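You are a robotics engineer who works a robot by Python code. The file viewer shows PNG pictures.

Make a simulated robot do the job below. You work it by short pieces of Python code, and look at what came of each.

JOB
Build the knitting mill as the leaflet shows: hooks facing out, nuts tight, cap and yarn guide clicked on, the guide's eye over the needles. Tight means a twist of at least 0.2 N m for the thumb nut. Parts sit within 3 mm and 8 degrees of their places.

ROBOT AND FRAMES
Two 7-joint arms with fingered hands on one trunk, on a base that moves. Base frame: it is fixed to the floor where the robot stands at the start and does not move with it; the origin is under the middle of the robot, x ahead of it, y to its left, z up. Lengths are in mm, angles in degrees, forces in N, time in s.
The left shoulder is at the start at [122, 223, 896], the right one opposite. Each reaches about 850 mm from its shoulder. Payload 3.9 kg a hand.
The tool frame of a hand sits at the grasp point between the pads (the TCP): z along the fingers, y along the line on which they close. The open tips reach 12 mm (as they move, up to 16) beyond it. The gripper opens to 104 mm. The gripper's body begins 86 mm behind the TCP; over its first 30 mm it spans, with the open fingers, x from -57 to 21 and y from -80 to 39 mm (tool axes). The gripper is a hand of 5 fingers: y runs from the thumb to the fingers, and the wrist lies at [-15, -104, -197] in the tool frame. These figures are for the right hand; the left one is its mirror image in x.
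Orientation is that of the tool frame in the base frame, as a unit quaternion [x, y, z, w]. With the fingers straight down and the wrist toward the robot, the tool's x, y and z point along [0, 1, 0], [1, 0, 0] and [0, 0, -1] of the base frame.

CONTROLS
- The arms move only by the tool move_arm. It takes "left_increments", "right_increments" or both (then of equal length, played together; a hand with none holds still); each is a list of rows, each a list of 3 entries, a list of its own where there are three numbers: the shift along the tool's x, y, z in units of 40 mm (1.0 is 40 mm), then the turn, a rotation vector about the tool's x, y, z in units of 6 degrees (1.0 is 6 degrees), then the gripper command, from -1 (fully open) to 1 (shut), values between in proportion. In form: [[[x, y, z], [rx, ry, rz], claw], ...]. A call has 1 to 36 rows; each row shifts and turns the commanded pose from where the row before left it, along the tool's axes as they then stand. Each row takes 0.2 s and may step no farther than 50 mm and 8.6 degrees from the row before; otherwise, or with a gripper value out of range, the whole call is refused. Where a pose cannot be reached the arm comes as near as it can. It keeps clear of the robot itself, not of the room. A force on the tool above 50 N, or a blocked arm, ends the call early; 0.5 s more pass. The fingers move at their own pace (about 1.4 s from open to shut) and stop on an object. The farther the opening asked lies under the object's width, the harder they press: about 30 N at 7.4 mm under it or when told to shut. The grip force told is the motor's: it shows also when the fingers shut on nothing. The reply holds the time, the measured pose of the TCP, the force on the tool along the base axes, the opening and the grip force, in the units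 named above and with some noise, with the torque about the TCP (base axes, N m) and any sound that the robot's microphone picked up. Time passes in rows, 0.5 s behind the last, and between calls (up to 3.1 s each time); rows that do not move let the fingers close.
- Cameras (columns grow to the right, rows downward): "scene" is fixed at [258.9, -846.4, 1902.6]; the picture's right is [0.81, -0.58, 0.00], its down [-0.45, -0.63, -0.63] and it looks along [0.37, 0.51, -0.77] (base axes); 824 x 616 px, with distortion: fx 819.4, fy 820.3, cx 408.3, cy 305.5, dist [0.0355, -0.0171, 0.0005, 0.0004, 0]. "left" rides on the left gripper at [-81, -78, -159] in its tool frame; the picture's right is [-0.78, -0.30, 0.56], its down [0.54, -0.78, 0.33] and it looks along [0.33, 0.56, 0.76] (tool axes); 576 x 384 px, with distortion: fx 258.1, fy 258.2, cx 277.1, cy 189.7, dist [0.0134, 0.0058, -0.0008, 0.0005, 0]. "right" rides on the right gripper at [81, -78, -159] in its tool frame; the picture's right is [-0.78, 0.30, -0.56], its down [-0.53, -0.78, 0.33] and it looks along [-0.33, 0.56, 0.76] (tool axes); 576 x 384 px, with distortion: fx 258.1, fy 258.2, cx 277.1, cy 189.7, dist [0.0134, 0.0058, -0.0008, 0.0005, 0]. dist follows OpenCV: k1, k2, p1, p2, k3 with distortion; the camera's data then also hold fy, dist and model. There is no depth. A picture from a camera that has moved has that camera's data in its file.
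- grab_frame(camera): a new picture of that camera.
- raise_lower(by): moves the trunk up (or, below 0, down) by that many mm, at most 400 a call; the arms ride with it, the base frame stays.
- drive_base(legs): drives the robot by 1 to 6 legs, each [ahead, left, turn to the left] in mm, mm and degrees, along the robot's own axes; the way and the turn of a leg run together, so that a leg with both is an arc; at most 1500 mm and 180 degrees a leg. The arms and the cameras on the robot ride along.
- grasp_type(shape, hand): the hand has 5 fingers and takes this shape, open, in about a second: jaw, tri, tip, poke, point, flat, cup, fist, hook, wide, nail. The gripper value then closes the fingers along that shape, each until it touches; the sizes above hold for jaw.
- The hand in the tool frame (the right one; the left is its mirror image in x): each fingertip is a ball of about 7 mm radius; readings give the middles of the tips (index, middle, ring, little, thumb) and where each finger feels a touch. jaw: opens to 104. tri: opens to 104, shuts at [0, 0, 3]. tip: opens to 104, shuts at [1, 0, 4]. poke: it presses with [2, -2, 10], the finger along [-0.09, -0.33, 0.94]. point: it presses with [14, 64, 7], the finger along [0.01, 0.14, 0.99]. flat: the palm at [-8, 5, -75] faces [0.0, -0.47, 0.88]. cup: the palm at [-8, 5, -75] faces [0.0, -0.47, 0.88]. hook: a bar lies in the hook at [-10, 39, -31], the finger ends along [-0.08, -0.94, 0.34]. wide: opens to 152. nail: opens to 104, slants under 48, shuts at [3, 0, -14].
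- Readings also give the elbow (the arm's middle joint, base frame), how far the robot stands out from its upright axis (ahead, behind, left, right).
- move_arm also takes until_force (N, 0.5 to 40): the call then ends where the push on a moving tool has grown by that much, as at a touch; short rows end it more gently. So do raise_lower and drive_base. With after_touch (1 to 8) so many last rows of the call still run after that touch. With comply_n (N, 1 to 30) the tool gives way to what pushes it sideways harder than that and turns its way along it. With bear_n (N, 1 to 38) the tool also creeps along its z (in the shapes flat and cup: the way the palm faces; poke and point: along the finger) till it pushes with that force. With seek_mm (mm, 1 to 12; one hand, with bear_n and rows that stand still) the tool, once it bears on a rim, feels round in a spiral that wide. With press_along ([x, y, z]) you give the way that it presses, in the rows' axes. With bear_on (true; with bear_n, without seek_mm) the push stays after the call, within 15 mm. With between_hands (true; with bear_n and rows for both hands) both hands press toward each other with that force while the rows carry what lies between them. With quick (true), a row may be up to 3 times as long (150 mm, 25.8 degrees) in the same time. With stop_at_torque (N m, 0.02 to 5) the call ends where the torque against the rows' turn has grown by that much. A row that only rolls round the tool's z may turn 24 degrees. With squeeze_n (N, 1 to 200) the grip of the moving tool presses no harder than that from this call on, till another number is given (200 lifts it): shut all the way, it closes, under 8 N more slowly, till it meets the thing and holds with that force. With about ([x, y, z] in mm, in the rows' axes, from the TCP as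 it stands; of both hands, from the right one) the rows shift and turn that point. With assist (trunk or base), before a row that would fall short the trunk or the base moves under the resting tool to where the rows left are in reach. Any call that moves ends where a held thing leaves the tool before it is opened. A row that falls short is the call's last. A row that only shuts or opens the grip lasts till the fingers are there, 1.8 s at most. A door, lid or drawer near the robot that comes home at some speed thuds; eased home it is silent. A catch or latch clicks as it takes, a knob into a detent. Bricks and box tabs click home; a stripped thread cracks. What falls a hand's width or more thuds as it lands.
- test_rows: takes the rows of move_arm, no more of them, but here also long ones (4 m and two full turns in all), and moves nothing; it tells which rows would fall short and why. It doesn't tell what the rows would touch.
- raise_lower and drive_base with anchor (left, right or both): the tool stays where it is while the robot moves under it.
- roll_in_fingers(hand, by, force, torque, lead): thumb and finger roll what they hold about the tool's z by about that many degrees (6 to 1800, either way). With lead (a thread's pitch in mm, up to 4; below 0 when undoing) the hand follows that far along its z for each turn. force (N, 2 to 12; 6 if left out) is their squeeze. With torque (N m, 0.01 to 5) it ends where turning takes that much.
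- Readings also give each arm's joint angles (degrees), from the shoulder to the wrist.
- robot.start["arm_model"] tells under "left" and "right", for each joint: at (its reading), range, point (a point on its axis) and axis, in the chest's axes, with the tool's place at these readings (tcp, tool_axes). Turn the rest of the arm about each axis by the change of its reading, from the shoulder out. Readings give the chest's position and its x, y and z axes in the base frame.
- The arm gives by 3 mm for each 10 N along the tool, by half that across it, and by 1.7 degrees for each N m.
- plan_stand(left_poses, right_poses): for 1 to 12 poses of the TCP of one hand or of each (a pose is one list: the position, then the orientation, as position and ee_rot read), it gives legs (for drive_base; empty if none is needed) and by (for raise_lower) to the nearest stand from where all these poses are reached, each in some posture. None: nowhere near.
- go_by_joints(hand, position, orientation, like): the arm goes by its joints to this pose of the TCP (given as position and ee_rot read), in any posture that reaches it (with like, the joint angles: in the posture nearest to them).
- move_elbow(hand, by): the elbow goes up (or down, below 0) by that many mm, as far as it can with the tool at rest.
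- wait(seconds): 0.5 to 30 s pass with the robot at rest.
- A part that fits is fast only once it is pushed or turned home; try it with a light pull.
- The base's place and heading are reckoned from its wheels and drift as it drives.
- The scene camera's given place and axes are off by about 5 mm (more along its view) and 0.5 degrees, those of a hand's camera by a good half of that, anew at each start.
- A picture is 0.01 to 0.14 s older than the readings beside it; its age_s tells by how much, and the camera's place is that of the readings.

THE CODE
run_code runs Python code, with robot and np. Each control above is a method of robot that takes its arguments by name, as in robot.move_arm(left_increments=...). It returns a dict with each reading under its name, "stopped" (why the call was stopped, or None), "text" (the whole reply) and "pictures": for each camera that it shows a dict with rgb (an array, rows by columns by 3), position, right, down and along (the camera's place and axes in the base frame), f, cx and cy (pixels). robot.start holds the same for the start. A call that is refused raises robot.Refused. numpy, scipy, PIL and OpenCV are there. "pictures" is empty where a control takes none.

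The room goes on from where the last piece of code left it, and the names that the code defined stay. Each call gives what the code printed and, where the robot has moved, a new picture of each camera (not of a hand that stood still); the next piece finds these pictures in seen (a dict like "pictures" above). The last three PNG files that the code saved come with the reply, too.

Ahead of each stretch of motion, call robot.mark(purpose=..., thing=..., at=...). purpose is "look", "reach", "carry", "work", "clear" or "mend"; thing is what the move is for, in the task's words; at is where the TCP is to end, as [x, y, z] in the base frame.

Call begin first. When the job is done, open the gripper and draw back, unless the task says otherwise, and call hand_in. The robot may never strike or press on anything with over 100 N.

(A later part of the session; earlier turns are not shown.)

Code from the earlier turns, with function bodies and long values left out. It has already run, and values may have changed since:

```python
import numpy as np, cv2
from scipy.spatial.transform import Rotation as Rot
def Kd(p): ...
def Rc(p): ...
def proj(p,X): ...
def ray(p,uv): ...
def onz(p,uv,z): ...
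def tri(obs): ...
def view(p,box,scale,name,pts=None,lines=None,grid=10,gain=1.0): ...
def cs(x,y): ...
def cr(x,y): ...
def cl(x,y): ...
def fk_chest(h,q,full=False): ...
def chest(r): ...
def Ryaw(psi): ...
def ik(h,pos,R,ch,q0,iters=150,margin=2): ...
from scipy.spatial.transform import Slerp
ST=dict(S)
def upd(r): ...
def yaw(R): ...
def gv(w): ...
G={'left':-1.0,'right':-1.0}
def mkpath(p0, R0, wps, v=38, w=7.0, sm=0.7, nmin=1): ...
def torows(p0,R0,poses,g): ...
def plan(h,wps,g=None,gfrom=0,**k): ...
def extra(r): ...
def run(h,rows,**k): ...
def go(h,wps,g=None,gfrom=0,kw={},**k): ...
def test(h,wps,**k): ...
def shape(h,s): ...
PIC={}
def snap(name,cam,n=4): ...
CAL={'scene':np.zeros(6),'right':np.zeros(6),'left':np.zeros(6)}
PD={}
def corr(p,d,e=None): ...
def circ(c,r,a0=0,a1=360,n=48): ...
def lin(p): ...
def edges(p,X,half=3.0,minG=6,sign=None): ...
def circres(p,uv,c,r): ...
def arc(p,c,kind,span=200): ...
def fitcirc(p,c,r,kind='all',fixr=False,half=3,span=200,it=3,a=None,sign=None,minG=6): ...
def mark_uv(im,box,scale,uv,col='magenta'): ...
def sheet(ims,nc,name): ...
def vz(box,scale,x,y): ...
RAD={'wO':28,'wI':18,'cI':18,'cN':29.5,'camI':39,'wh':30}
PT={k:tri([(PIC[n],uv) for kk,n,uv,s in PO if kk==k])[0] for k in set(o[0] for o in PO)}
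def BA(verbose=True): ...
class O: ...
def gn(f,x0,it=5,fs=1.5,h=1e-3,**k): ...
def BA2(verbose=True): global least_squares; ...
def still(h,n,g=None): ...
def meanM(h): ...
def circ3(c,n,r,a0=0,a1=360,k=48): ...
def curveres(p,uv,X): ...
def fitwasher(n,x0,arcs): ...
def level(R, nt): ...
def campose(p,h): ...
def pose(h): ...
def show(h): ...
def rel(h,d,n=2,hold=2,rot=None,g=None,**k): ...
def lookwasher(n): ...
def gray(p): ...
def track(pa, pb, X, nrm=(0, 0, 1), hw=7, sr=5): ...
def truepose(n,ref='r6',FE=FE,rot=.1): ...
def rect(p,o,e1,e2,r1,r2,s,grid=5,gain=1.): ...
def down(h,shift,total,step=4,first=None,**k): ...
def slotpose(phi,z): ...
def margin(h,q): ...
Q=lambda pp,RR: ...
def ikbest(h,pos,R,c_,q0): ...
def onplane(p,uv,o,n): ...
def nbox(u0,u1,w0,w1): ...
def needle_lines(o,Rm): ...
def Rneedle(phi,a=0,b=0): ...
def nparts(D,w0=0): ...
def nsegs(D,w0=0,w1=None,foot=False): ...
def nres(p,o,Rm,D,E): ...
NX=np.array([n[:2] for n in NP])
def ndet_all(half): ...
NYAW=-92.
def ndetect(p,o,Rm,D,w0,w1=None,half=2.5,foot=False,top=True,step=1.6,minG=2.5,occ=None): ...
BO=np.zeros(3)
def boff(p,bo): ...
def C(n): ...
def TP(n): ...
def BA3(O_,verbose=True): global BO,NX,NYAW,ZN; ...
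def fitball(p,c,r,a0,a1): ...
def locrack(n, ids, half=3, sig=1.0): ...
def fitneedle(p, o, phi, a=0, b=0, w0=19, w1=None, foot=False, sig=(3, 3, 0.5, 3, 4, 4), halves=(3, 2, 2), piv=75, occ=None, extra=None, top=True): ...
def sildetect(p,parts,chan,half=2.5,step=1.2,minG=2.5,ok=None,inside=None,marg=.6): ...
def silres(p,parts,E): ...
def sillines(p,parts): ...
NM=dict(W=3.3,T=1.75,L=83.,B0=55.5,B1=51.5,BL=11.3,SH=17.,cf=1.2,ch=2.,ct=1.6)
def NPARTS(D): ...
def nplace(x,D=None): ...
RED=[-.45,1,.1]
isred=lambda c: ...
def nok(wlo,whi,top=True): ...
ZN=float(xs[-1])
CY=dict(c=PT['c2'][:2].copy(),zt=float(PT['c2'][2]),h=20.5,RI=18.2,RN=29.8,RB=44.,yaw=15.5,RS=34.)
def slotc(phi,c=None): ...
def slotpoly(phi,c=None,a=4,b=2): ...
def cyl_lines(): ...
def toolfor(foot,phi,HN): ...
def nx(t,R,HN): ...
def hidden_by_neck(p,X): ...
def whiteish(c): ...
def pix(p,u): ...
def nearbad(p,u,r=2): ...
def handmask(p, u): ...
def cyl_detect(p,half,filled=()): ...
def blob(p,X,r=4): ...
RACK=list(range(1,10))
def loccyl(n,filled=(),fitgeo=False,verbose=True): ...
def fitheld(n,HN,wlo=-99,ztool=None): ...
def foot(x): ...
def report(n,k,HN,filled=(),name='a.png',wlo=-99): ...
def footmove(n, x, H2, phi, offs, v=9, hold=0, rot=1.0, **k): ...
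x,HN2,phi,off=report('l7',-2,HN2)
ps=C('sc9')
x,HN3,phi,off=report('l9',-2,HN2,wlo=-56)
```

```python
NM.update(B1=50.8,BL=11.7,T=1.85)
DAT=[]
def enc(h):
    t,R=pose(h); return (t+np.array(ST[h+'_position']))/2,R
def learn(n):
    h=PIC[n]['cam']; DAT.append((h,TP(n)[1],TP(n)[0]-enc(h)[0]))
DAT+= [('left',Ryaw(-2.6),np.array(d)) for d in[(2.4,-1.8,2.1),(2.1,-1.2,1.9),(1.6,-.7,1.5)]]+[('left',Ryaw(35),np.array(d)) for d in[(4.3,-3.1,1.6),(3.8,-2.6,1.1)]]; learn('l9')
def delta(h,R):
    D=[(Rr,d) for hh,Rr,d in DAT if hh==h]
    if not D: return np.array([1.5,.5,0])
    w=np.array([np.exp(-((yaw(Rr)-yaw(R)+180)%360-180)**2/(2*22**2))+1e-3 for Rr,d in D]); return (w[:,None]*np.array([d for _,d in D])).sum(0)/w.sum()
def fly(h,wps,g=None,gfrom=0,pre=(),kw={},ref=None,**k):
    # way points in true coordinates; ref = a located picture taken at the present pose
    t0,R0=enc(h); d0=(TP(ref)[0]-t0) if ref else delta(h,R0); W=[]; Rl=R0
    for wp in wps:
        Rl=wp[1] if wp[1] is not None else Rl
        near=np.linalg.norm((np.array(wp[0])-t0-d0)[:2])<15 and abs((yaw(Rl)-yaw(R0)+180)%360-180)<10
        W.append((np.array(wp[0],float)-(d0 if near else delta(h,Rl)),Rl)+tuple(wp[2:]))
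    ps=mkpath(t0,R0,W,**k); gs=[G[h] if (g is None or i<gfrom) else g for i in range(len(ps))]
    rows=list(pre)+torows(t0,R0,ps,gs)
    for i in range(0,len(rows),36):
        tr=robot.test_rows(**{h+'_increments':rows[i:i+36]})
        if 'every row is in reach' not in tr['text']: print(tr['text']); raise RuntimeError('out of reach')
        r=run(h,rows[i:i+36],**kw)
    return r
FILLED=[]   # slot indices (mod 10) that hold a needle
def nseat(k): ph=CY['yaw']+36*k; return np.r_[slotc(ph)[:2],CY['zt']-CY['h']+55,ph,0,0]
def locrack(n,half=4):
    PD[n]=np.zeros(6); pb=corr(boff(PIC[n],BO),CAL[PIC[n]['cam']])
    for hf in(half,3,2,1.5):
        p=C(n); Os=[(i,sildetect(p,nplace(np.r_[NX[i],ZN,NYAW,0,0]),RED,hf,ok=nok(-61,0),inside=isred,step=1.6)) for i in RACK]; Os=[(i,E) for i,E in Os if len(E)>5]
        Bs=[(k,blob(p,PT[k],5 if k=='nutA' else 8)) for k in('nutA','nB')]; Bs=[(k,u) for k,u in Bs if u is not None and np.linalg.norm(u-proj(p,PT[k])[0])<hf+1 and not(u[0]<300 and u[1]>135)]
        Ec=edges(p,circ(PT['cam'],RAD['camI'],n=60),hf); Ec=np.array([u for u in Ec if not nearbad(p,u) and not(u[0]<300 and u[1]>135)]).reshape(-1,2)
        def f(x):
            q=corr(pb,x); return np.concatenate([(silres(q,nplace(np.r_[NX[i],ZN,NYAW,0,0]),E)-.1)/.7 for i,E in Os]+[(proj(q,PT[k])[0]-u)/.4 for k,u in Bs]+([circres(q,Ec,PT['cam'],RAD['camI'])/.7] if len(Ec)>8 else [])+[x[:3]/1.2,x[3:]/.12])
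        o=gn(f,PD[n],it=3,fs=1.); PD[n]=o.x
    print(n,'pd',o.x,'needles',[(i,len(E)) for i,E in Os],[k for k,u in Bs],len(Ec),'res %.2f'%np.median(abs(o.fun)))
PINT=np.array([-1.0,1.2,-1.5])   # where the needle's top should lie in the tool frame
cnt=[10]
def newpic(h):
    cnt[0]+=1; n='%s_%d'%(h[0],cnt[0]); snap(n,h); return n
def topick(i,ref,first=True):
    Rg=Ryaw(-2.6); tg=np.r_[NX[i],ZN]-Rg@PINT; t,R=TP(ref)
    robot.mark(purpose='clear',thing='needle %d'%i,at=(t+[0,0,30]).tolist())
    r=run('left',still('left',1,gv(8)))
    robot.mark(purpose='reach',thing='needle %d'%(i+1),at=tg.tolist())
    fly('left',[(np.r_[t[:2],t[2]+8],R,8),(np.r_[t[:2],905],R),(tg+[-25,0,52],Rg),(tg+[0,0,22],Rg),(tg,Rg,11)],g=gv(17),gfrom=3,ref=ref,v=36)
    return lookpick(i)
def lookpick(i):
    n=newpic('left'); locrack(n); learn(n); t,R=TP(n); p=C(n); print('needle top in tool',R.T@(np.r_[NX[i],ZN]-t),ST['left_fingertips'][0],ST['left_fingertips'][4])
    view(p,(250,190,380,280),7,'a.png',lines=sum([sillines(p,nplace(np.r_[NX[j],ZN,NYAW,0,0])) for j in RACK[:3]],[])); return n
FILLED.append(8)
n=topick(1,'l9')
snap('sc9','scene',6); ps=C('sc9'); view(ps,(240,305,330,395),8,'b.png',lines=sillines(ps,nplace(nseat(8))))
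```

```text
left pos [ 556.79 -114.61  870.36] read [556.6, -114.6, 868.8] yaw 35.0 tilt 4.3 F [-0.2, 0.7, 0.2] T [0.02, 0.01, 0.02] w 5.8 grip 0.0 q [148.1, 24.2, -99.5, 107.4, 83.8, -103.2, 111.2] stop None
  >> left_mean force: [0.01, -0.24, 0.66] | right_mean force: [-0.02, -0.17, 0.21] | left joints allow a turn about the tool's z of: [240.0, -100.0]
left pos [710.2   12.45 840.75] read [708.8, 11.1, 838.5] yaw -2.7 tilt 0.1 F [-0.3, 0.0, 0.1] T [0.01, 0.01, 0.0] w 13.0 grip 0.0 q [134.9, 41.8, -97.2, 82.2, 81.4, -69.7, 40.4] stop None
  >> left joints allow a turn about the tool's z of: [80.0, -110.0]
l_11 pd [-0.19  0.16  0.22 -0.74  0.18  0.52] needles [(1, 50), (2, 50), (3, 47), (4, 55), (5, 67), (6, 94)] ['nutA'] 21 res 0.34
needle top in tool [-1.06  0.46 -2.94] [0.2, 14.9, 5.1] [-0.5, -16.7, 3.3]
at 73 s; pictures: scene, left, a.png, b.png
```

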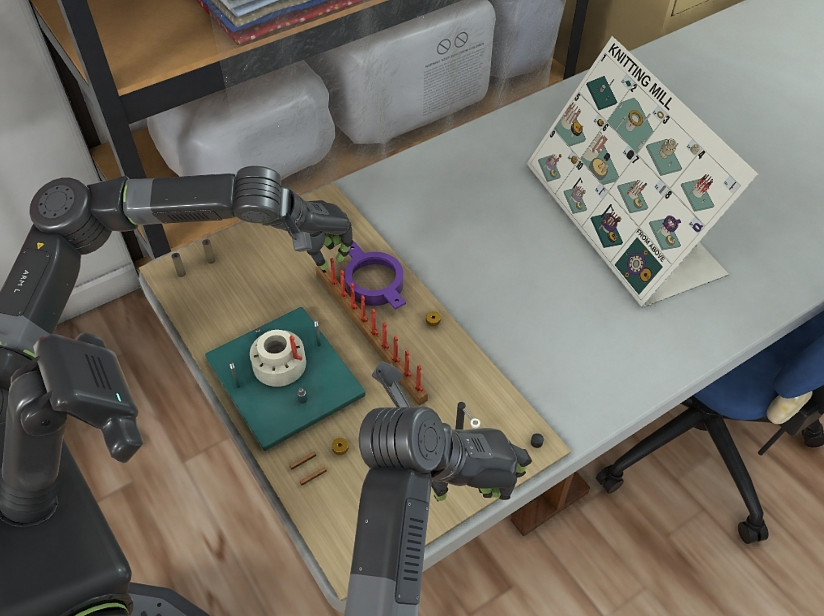

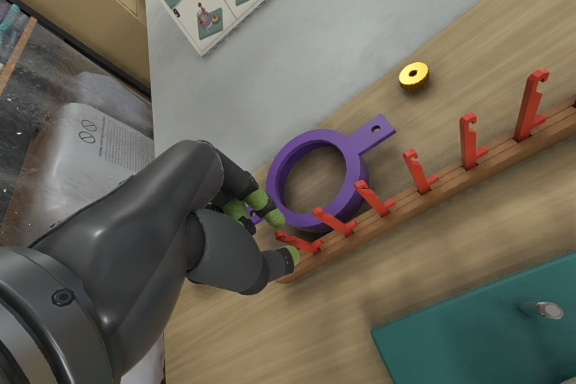

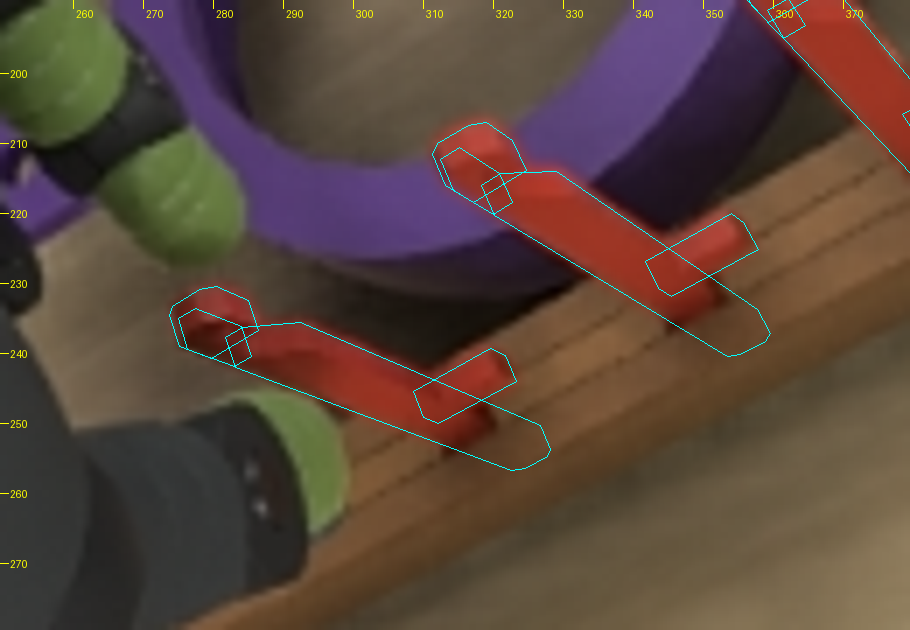

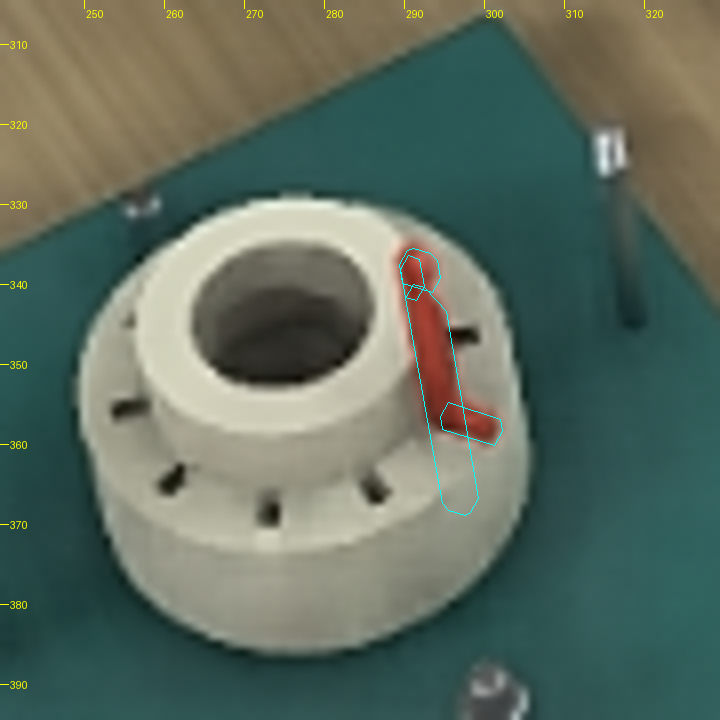

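```python
import re
def occl(p):
    hs=[cv2.convexHull(proj(p,b).astype(np.float32)) for k in FILLED for b in nplace(nseat(k))]
    return lambda u:any(cv2.pointPolygonTest(h,(float(u[0]),float(u[1])),True)>-2.5 for h in hs)
def fitheld(n,HN,wlo=-99,ztool=None):
    p=C(n); t,R=TP(n); x0=nx(t,R,HN); x=x0.copy(); zt=HN[0][2] if ztool is None else ztool; oc=occl(p); o1=nok(wlo,-17)
    slots=[slotpoly(CY['yaw']+36*k) for k in range(10)]; hs=[proj(p,s).astype(np.float32) for s in slots if not hidden_by_neck(p,s.mean(0))]
    V=NPARTS(NM)
    def ok(k,i0,i1,f,u):
        if not o1(k,i0,i1,f,u): return False
        if k==3: return True
        return not oc(u) and (k!=1 or not any(cv2.pointPolygonTest(h,(float(u[0]),float(u[1])),True)>-1 for h in hs))
    for hf in(5,3,2,1.5,1.5):
        E=sildetect(p,nplace(x),RED,hf,ok=ok,inside=isred,step=1.)
        f=lambda x:np.r_[(silres(p,nplace(x),E)-.12)/.3,((R.T@(x[:3]-t))[2]-zt)/.1,(x[:2]-x0[:2])/1.5,(x[3:]-x0[3:])/[3,3,3]]
        o=gn(f,x,it=3,fs=1.); x=o.x
    return x,(R.T@(x[:3]-t),R.T@Rneedle(*x[3:])),E,np.median(abs(o.fun))*.3
HNT=(np.array([-1.2,1.8,-1.2]),Rot.from_rotvec([2.5,0,2],degrees=True).as_matrix()@Ryaw(0).T@Rneedle(-90))
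def grip(i,n):
    t,R=TP(n); d=np.r_[NX[i],ZN]-(t+R@PINT); rows=[]
    if np.abs(d).max()>.7: rows=torows(t,R,[(t+d,R)],G['left'])+still('left',1)
    robot.mark(purpose='reach',thing='needle %d'%(i+1),at=(t+d).tolist())
    run('left',rows+still('left',1,1.0),squeeze_n=7); RACK.remove(i)
    m=newpic('left'); locrack(m); t,R=TP(m); top=R.T@(np.r_[NX[i],ZN]-t); print('top in tool after the pinch',top,ST['left_fingertips'][0],ST['left_fingertips'][4])
    return m,(np.r_[HNT[0][:2],top[2]],HNT[1])
def carry(i,k,m,HN):
    t,R=TP(m); phi=CY['yaw']+36*k; phi=-130+(phi+130+180)%360-180; er=np.array([np.cos(np.radians(phi)),np.sin(np.radians(phi)),0])
    tg,Rt=toolfor(slotc(phi)+[0,0,25]+5*er,phi,HN); top=966
    robot.mark(purpose='carry',thing='needle %d'%(i+1),at=(tg-5*er-[0,0,52]).tolist())
    d=tg-t; d[2]=0; d/=np.linalg.norm(d)
    Rm=Slerp([0,1],Rot.from_matrix([R,Rt]))(.8).as_matrix()
    fly('left',[(t+[0,0,18],R,8),(np.r_[t[:2],935],R),(np.r_[(tg-35*d)[:2],top+3],Rm),(np.r_[(tg+3*er)[:2],top-6],Rt),(tg,Rt,14)],ref=m,v=34)
    n=newpic('left'); out=report(n,k,HN,FILLED); learn(n); return (n,)+out
m,HN=grip(1,n)
if ST['left_finger_force']>3: n,x,HN,phi,off=carry(1,7,m,HN)
```

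```text
left pos [710.49  11.85 842.55] read [708.7, 12.3, 841.7] yaw -2.6 tilt 0.3 F [0.8, 0.6, 0.0] T [0.03, -0.01, -0.02] w 0.0 grip 7.4 q [135.1, 41.9, -97.1, 82.4, 81.5, -70.0, 40.5] stop None
  >> left_mean force: [-0.1, -0.21, 0.16] | left_touch: [[-1.2, 3.0, 5.4], -, -, -, [-0.3, -0.6, 4.0]] | right_mean force: [-0.35, -0.26, 0.01] | left joints allow a turn about the tool's z of: [80.0, -110.0]
l_12 pd [-0.21  0.83 -0.3  -0.5   0.1   0.24] needles [(2, 49), (3, 50), (4, 55), (5, 62), (6, 94)] ['nutA'] 20 res 0.38
top in tool after the pinch [-1.    1.67 -1.15] [-0.6, 8.0, 4.9] [-0.3, -5.5, 3.0]
left pos [ 537.79 -126.13  926.35] read [537.0, -124.4, 925.5] yaw -0.4 tilt 2.3 F [0.6, 0.3, 0.2] T [-0.03, -0.03, 0.01] w 0.0 grip 7.1 q [151.1, 35.4, -91.8, 111.0, 87.9, -87.5, 75.6] stop None
  >> left_touch: [[-0.5, 4.3, 3.9], -, -, -, [-0.4, -1.2, 4.2]] | left joints allow a turn about the tool's z of: [160.0, -130.0]
l_13 pd [-2.18 -0.72 -0.04  0.11 -0.03 -0.07] c [543.18 -88.48] yaw 15.35 bias [ 0.23  0.08 -0.07  0.19] slots [(3, 3), (4, 13), (5, 14), (6, 12), (7, 12)] needles 7 ['nutA', 'nB'] res 0.24
slot -92.7 needle [ 540.98 -127.57  928.99  -93.49   -0.81    0.87] n 40 res 0.08 top in tool [-1.6   2.06 -1.15] 
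  foot-slot (out,tang,up) [ 4.06 -1.56 26.32]
at 79 s; pictures: scene, left, a.png
```

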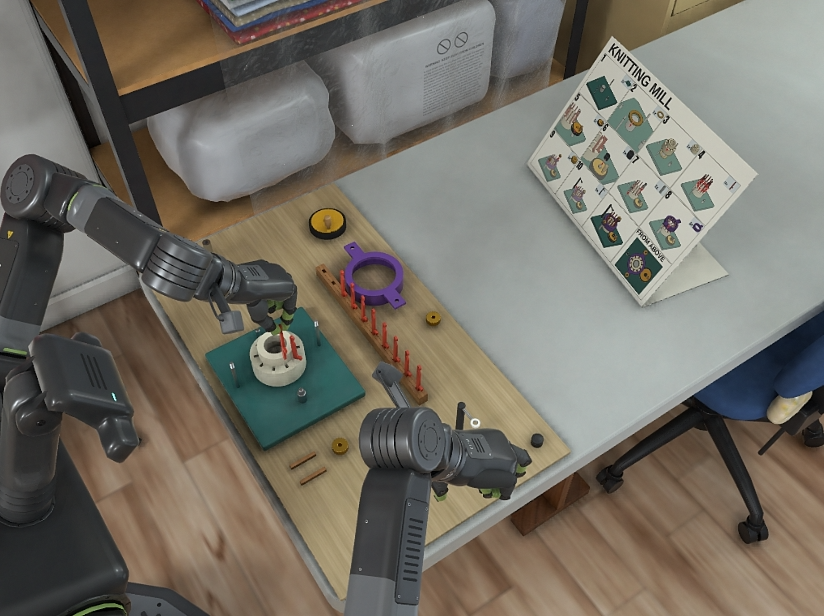

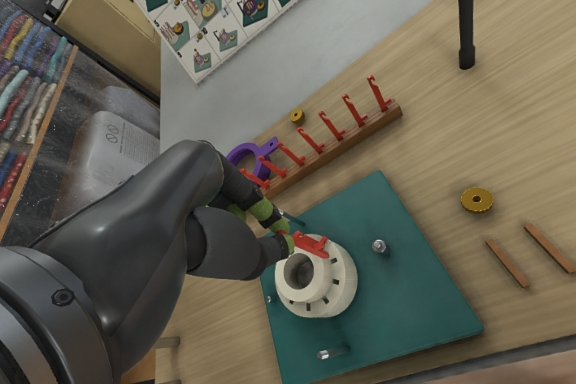

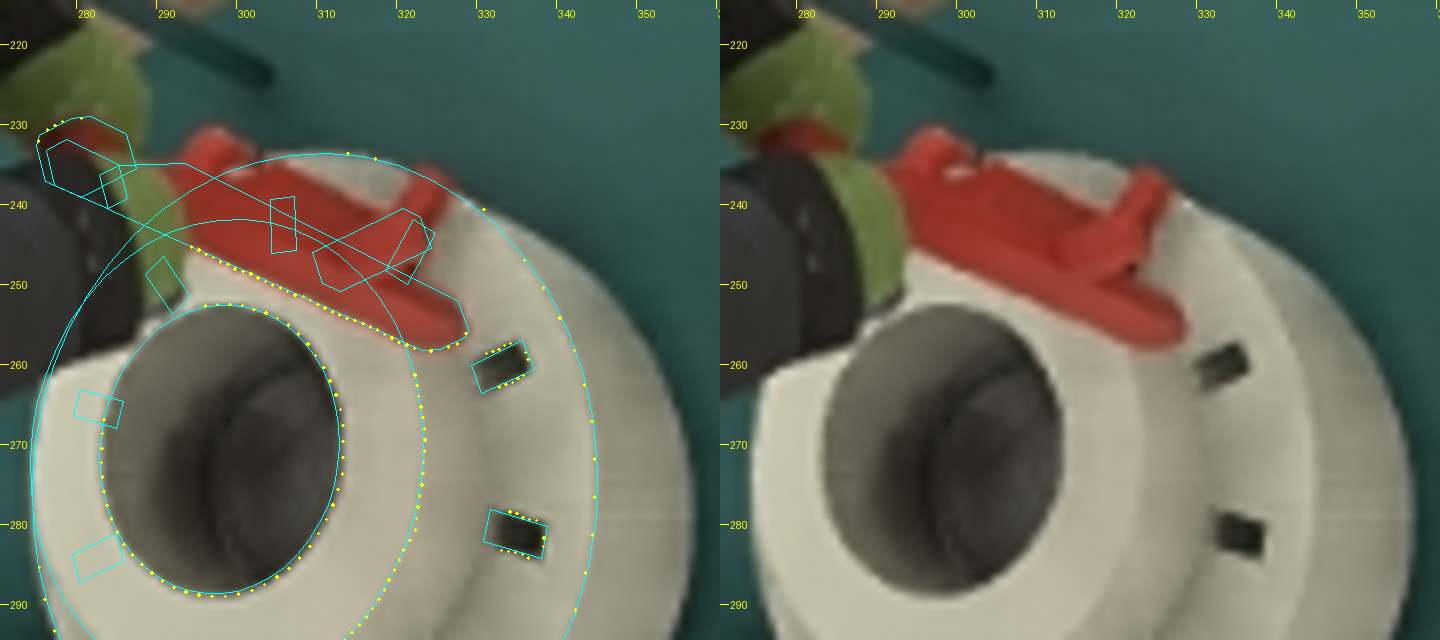

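```python
def occl(p):
    hs=[]
    for k in FILLED:
        for b in nplace(nseat(k)):
            b=b.copy(); b[:,2]=np.maximum(b[:,2],CY['zt']-CY['h']); hs.append(cv2.convexHull(proj(p,b).astype(np.float32)))
    return lambda u:any(cv2.pointPolygonTest(h,(float(u[0]),float(u[1])),True)>-2.2 for h in hs)
x,HN,phi,off=report(n,7,HN,FILLED)
def lower(n,x,HN,phi,k):
    footmove(n,x,HN,phi,[(2.3,0,13),(.3,0,3)])
    n=newpic('left'); out=report(n,k,HN,FILLED); learn(n); return (n,)+out
n,x,HN,phi,off=lower(n,x,HN,phi,7)
def scenechk(x,name='b.png'):
    snap('sc9','scene',6); ps=C('sc9'); L=sillines(ps,nplace(x))+[np.r_[s,s[:1]] for s in [slotpoly(CY['yaw']+36*k) for k in range(10)] if not hidden_by_neck(ps,s.mean(0))]
    sheet([view(ps,(240,315,315,385),9,None,lines=L),view(ps,(240,315,315,385),9,None)],2,name)
scenechk(x)
```

```text
l_13 pd [-2.18 -0.72 -0.04  0.11 -0.03 -0.07] c [543.18 -88.48] yaw 15.35 bias [ 0.23  0.08 -0.07  0.19] slots [(3, 3), (4, 13), (5, 14), (6, 12), (7, 12)] needles 7 ['nutA', 'nB'] res 0.24
slot -92.7 needle [ 540.98 -127.58  928.99  -94.72   -0.83    0.89] n 46 res 0.07 top in tool [-1.61  2.06 -1.15] 
  foot-slot (out,tang,up) [ 4.   -1.56 26.32]
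left pos [ 537.53 -117.76  900.89] read [536.1, -118.5, 901.4] yaw 1.5 tilt 3.1 F [-0.3, 0.1, 0.1] T [0.0, -0.01, 0.01] w 0.0 grip 6.5 q [149.2, 36.8, -93.1, 115.1, 84.4, -86.7, 80.3] stop None
  >> left_touch: [[-2.2, 2.8, 4.2], -, -, -, [-0.3, -2.0, 3.8]] | left joints allow a turn about the tool's z of: [200.0, -130.0]
l_14 pd [-0.65 -3.1  -0.95  0.03 -0.06  0.  ] c [543.31 -88.61] yaw 15.21 bias [ 0.37  0.18 -0.07  0.19] slots [(3, 4), (4, 16), (5, 16), (6, 15)] needles 7 ['nutA', 'nB'] res 0.24
slot -92.8 needle [ 541.91 -121.59  904.25  -94.2    -0.28   -0.04] n 74 res 0.11 top in tool [-1.15  2.16 -1.14] 
  foot-slot (out,tang,up) [-0.75 -0.2   1.56]
at 80 s; pictures: scene, left, a.png, b.png
```

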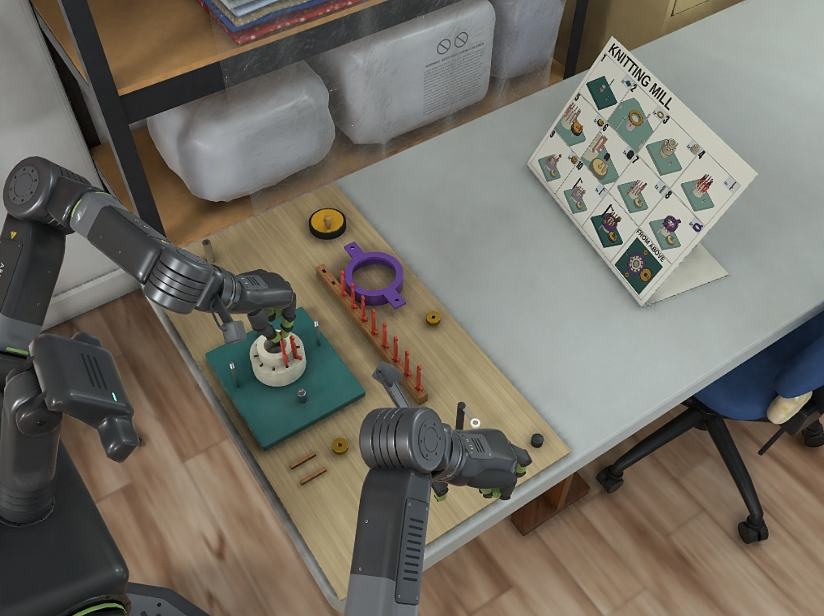

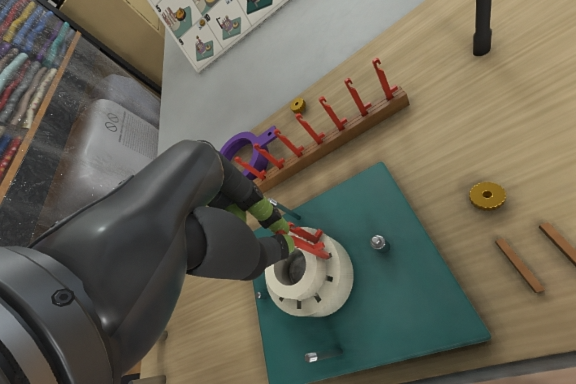

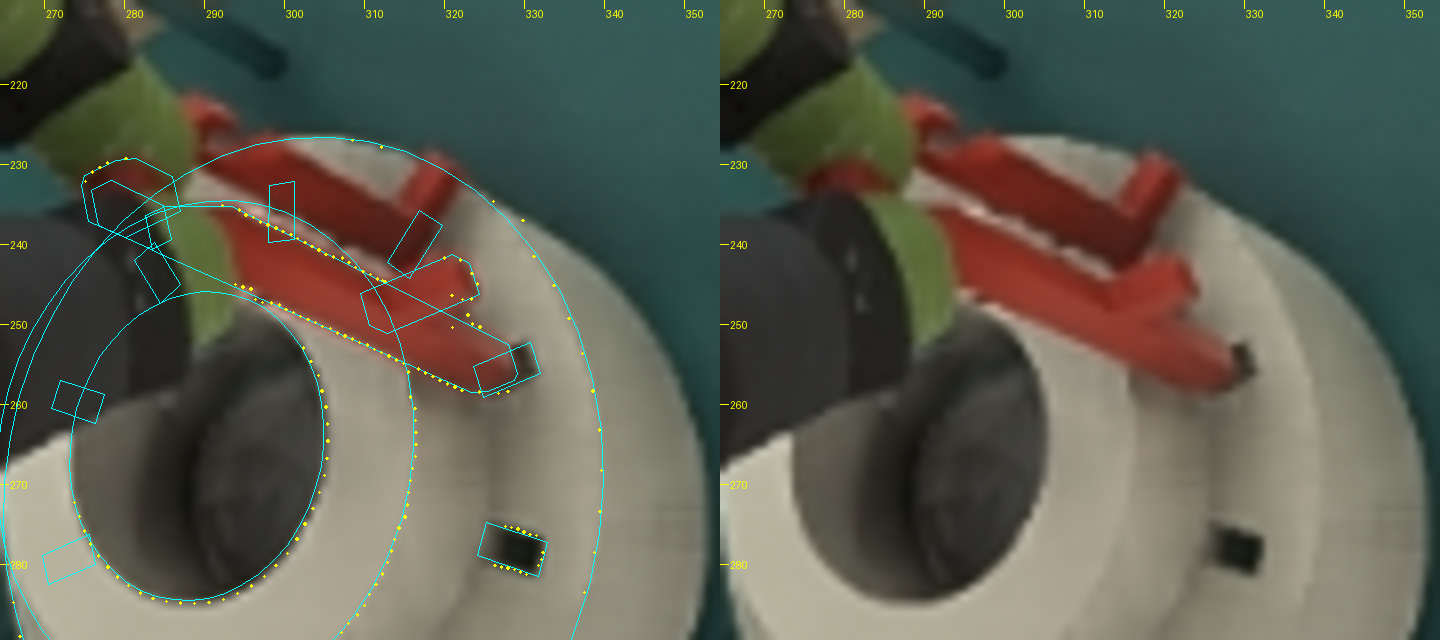

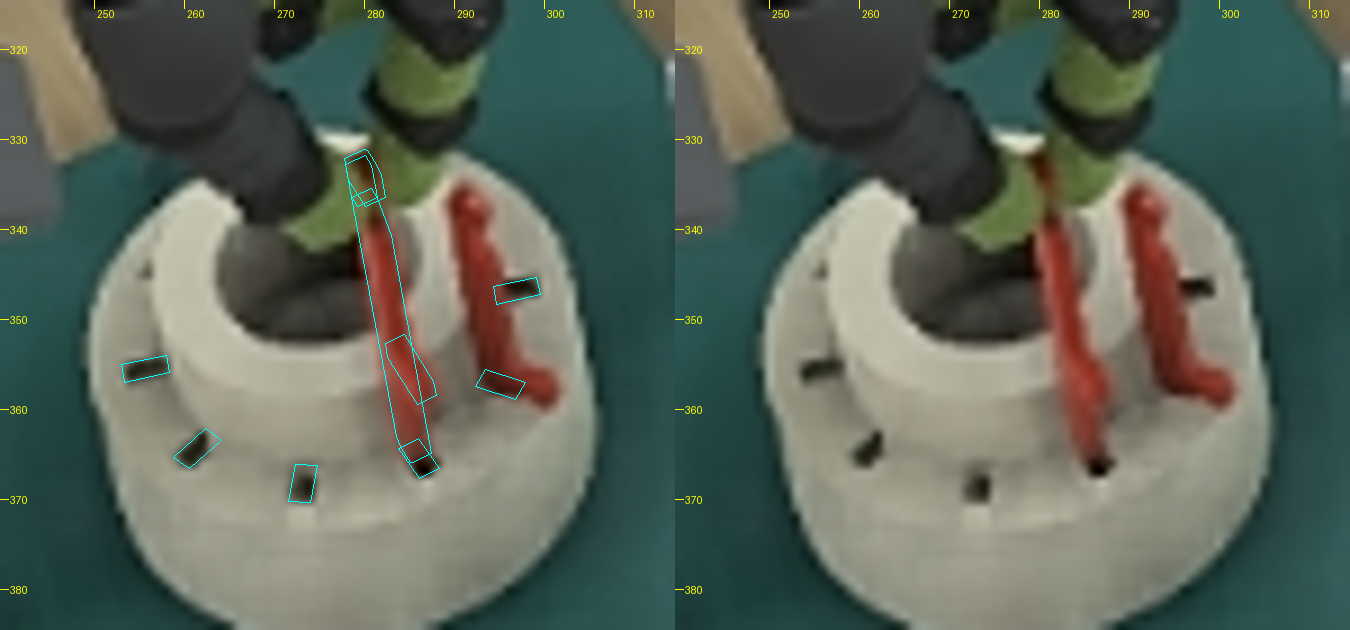

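```python
def insert(n,x,HN,phi,k,depth=25):
    r=footmove(n,x,HN,phi,[(-.1,0,min(1.5,(foot(x)-slotc(phi))[2])-.5,),(-.1,0,-5),(-.1,0,-depth)],v=4.5,rot=.5,until_force=2.5)
    n2=newpic('left'); x2,H2,phi,off=report(n2,k,HN,FILLED,wlo=-57); return n2,x2,off,r
n2,x2,off,r=insert(n,x,HN,phi,7); scenechk(x2)
```

```text
left pos [ 537.78 -121.8   899.46] read [537.6, -120.6, 897.4] yaw 2.0 tilt 3.6 F [-0.9, 0.0, 1.3] T [-0.03, 0.0, 0.01] w 0.0 grip 6.6 q [148.9, 36.7, -93.1, 115.5, 83.7, -86.8, 81.5] stop stopped in row 4 (left hand): the force on the tool changed by as much as was asked; the commanded pose now lies on the row's line, as far along as the tool got
  >> left_touch: [[-1.0, 2.8, 3.8], -, -, -, [0.0, -0.7, 4.5]] | left joints allow a turn about the tool's z of: [210.0, -130.0] | stopped in row 4 (left hand): the force on the tool changed by as much as was asked; the commanded pose now lies on the row's line, as far along as the tool got
l_15 pd [-1.92 -1.13  0.79  0.09 -0.05  0.  ] c [543.14 -88.65] yaw 15.31 bias [ 0.38  0.16 -0.09  0.2 ] slots [(3, 4), (4, 16), (5, 16), (6, 15)] needles 7 ['nutA', 'nB'] res 0.24
slot -92.7 needle [ 541.91 -123.38  901.52  -92.9     0.16   -0.02] n 33 res 0.07 top in tool [-1.67  2.27 -1.14] 
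  foot-slot (out,tang,up) [ 0.99  0.63 -1.17]
at 81 s; pictures: scene, a.png, b.png
```

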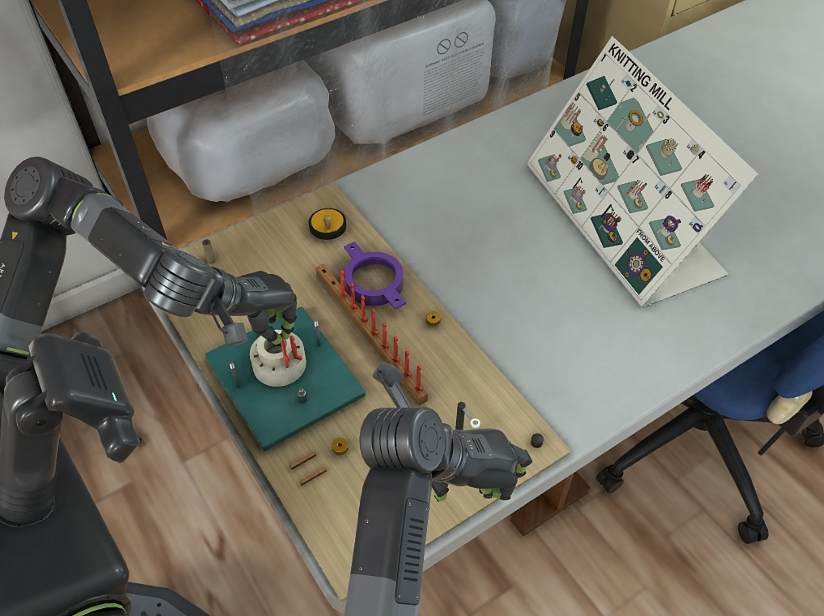

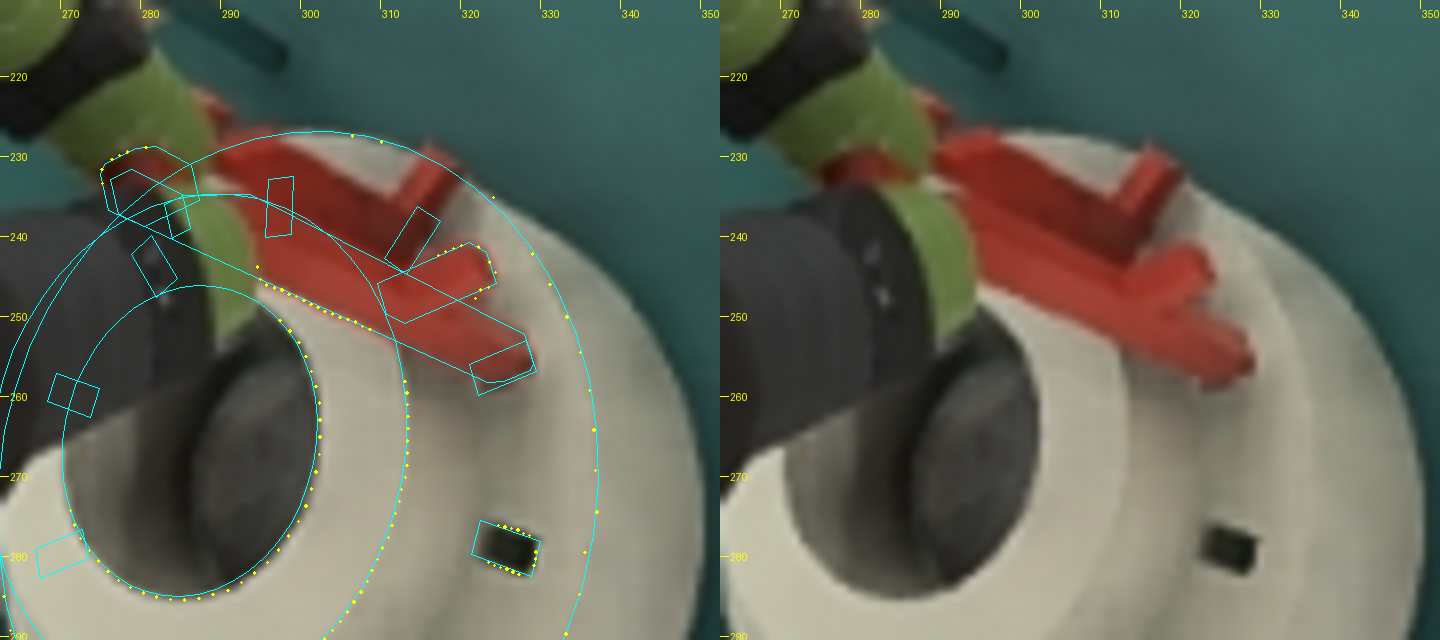

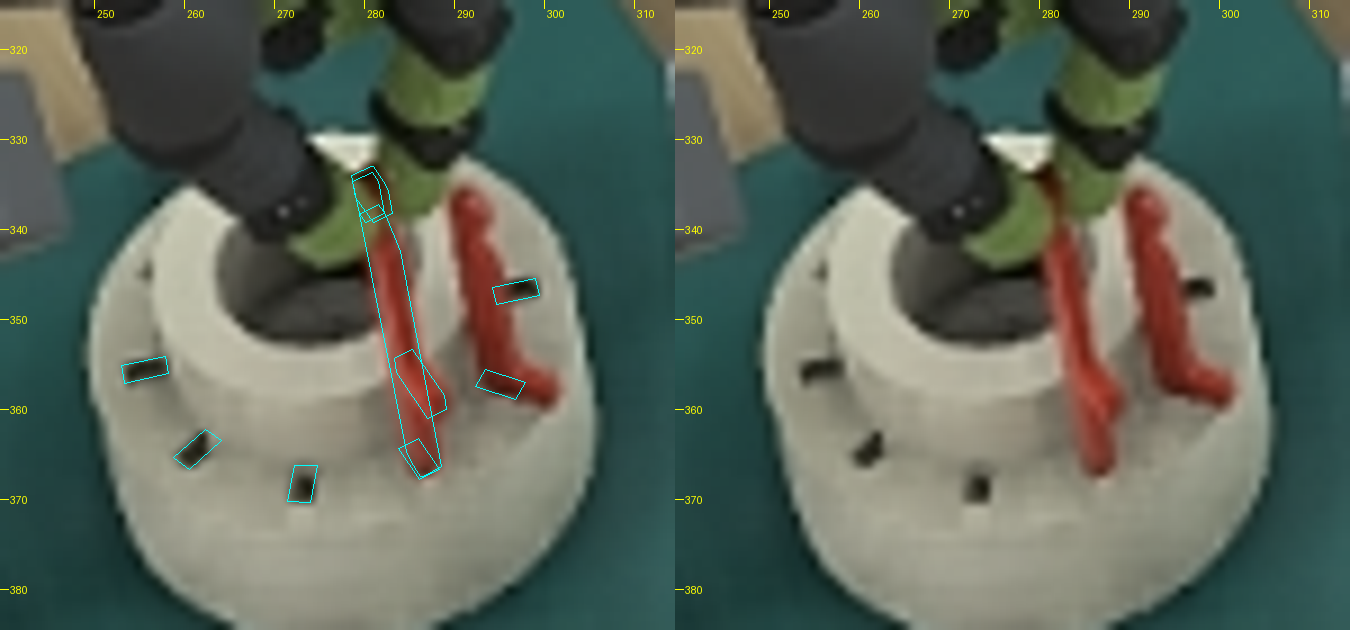

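```python
x2,H2,phi,off=report(n2,7,HN,FILLED)
t,R=TP(n2); Rs=Rneedle(phi)
ps=[(t+Rs@np.array(o),R) for o in[(-.6,-.3,.5),(-1.2,-.55,.3),(-1.2,-.55,-1.5),(-1.2,-.55,-4),(-1.2,-.55,-8)]]
r=run('left',torows(t,R,ps,1.0),until_force=3.5)
n2=newpic('left'); x2,H2,phi,off=report(n2,7,HN,FILLED,wlo=-70); scenechk(x2)
```

```text
l_15 pd [-1.92 -1.13  0.79  0.09 -0.05  0.  ] c [543.14 -88.65] yaw 15.31 bias [ 0.38  0.16 -0.09  0.2 ] slots [(3, 4), (4, 16), (5, 16), (6, 15)] needles 7 ['nutA', 'nB'] res 0.24
slot -92.7 needle [ 541.9  -123.3   901.52  -92.23    0.1    -0.24] n 61 res 0.08 top in tool [-1.59  2.26 -1.14] 
  foot-slot (out,tang,up) [ 1.22  0.53 -1.17]
left pos [ 538.38 -119.56  899.3 ] read [538.4, -119.5, 899.1] yaw 2.2 tilt 3.7 F [-0.5, 0.3, 1.9] T [0.03, 0.02, 0.04] w 0.0 grip 7.2 q [148.7, 36.9, -92.9, 115.6, 83.5, -86.9, 81.3] stop stopped in row 5 (left hand): the force on the tool changed by as much as was asked; the commanded pose now lies on the row's line, as far along as the tool got
  >> left_touch: [[-1.2, 1.8, 3.8], -, -, -, [0.1, -1.5, 3.9]] | left joints allow a turn about the tool's z of: [210.0, -130.0] | stopped in row 5 (left hand): the force on the tool changed by as much as was asked; the commanded pose now lies on the row's line, as far along as the tool got
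l_16 pd [-1.37 -1.19  0.49  0.05 -0.14 -0.08] c [543.13 -88.85] yaw 15.17 bias [ 0.42  0.16 -0.07  0.17] slots [(3, 4), (4, 16), (5, 16), (6, 15)] needles 7 ['nutA', 'nB'] res 0.26
slot -92.8 needle [ 541.82 -120.94  901.15  -92.44    0.61   -1.58] n 49 res 0.12 top in tool [-0.62  1.83 -1.14] 
  foot-slot (out,tang,up) [ 0.65  1.2  -1.51]
at 83 s; pictures: scene, a.png, b.png
```

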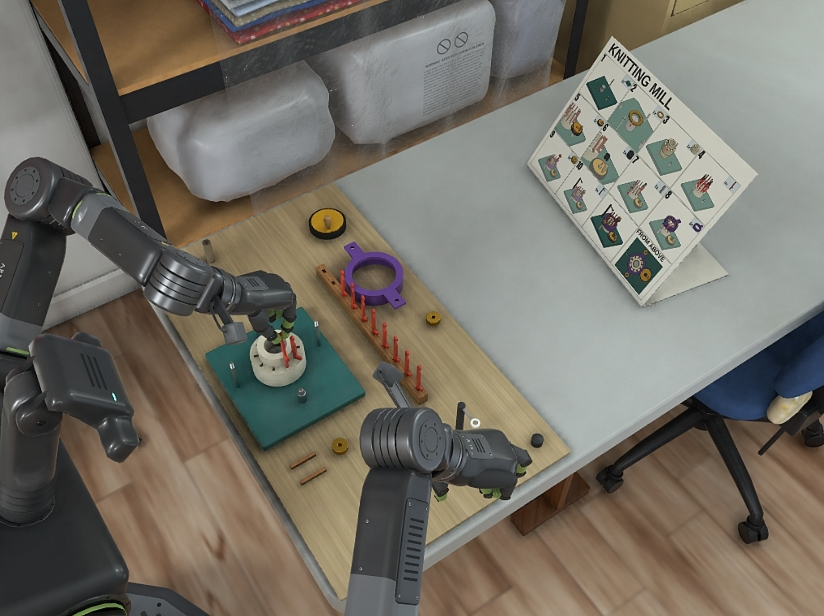

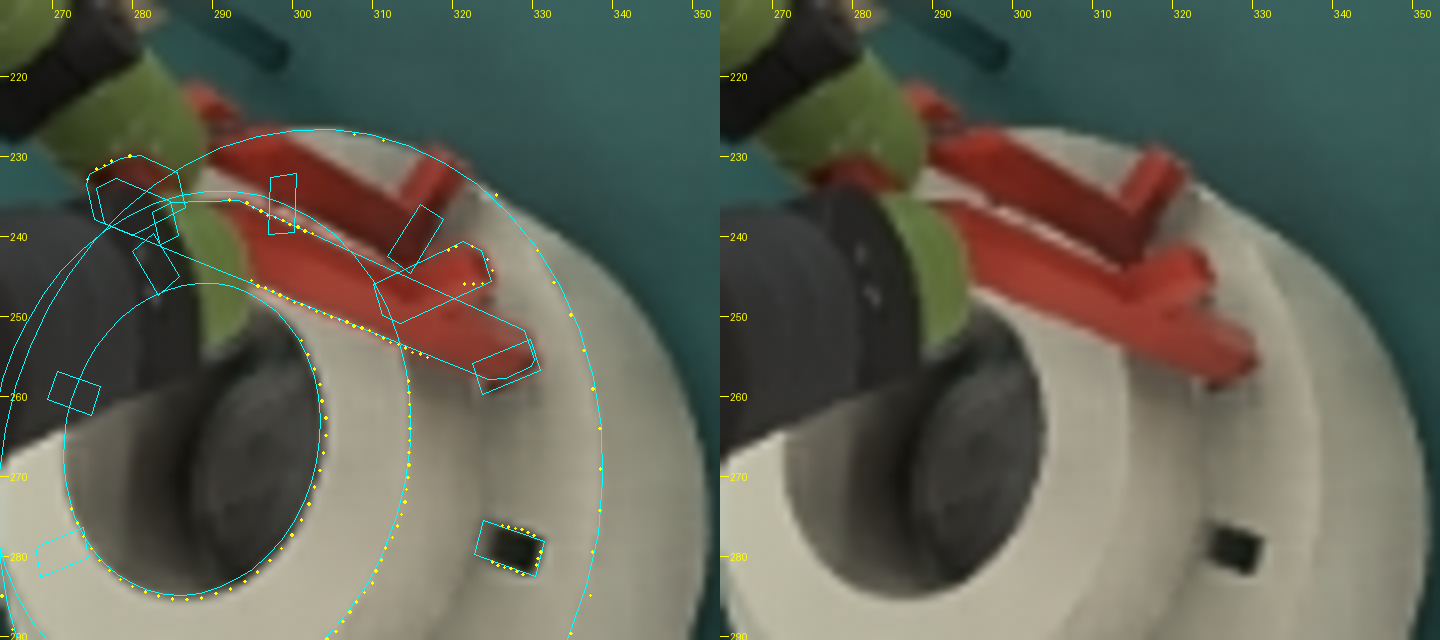

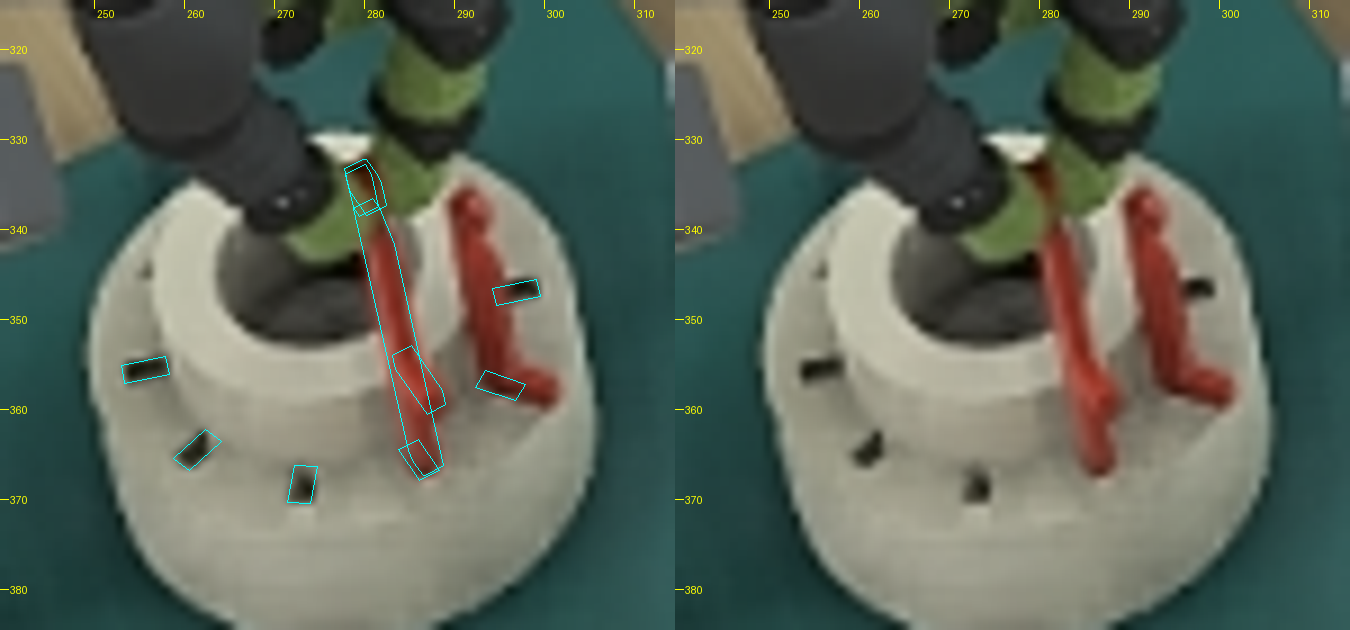

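```python
t,R=TP(n2)
robot.mark(purpose='mend',thing='needle 2',at=(t+[0,0,3]).tolist())
r=run('left',torows(t,R,[(t+Rs@np.array([.3,-.2,3.2]),R)],1.0)+still('left',1))
n=newpic('left'); x,HN,phi,off=report(n,7,HN,FILLED); scenechk(x)
```

```text
left pos [ 537.3  -118.8   900.05] read [537.5, -118.6, 900.1] yaw 2.1 tilt 3.5 F [0.2, 0.4, 0.0] T [-0.01, -0.01, -0.02] w 0.0 grip 7.0 q [148.8, 37.0, -92.7, 115.6, 83.8, -87.1, 81.1] stop None
  >> left_touch: [[-1.3, 1.0, 4.9], -, -, -, [0.3, -1.7, 4.0]] | left joints allow a turn about the tool's z of: [210.0, -130.0]
l_17 pd [-1.01 -1.75 -0.21  0.08 -0.03 -0.15] c [543.18 -88.61] yaw 15.24 bias [ 0.36  0.08 -0.05  0.21] slots [(3, 4), (4, 16), (5, 16), (6, 15)] needles 7 ['nutA', 'nB'] res 0.25
slot -92.8 needle [ 540.05 -121.31  902.6   -94.6     2.18   -0.07] n 65 res 0.08 top in tool [-1.29  1.13 -1.14] 
  foot-slot (out,tang,up) [-0.78  1.66 -0.03]
at 83 s; pictures: scene, a.png, b.png
```

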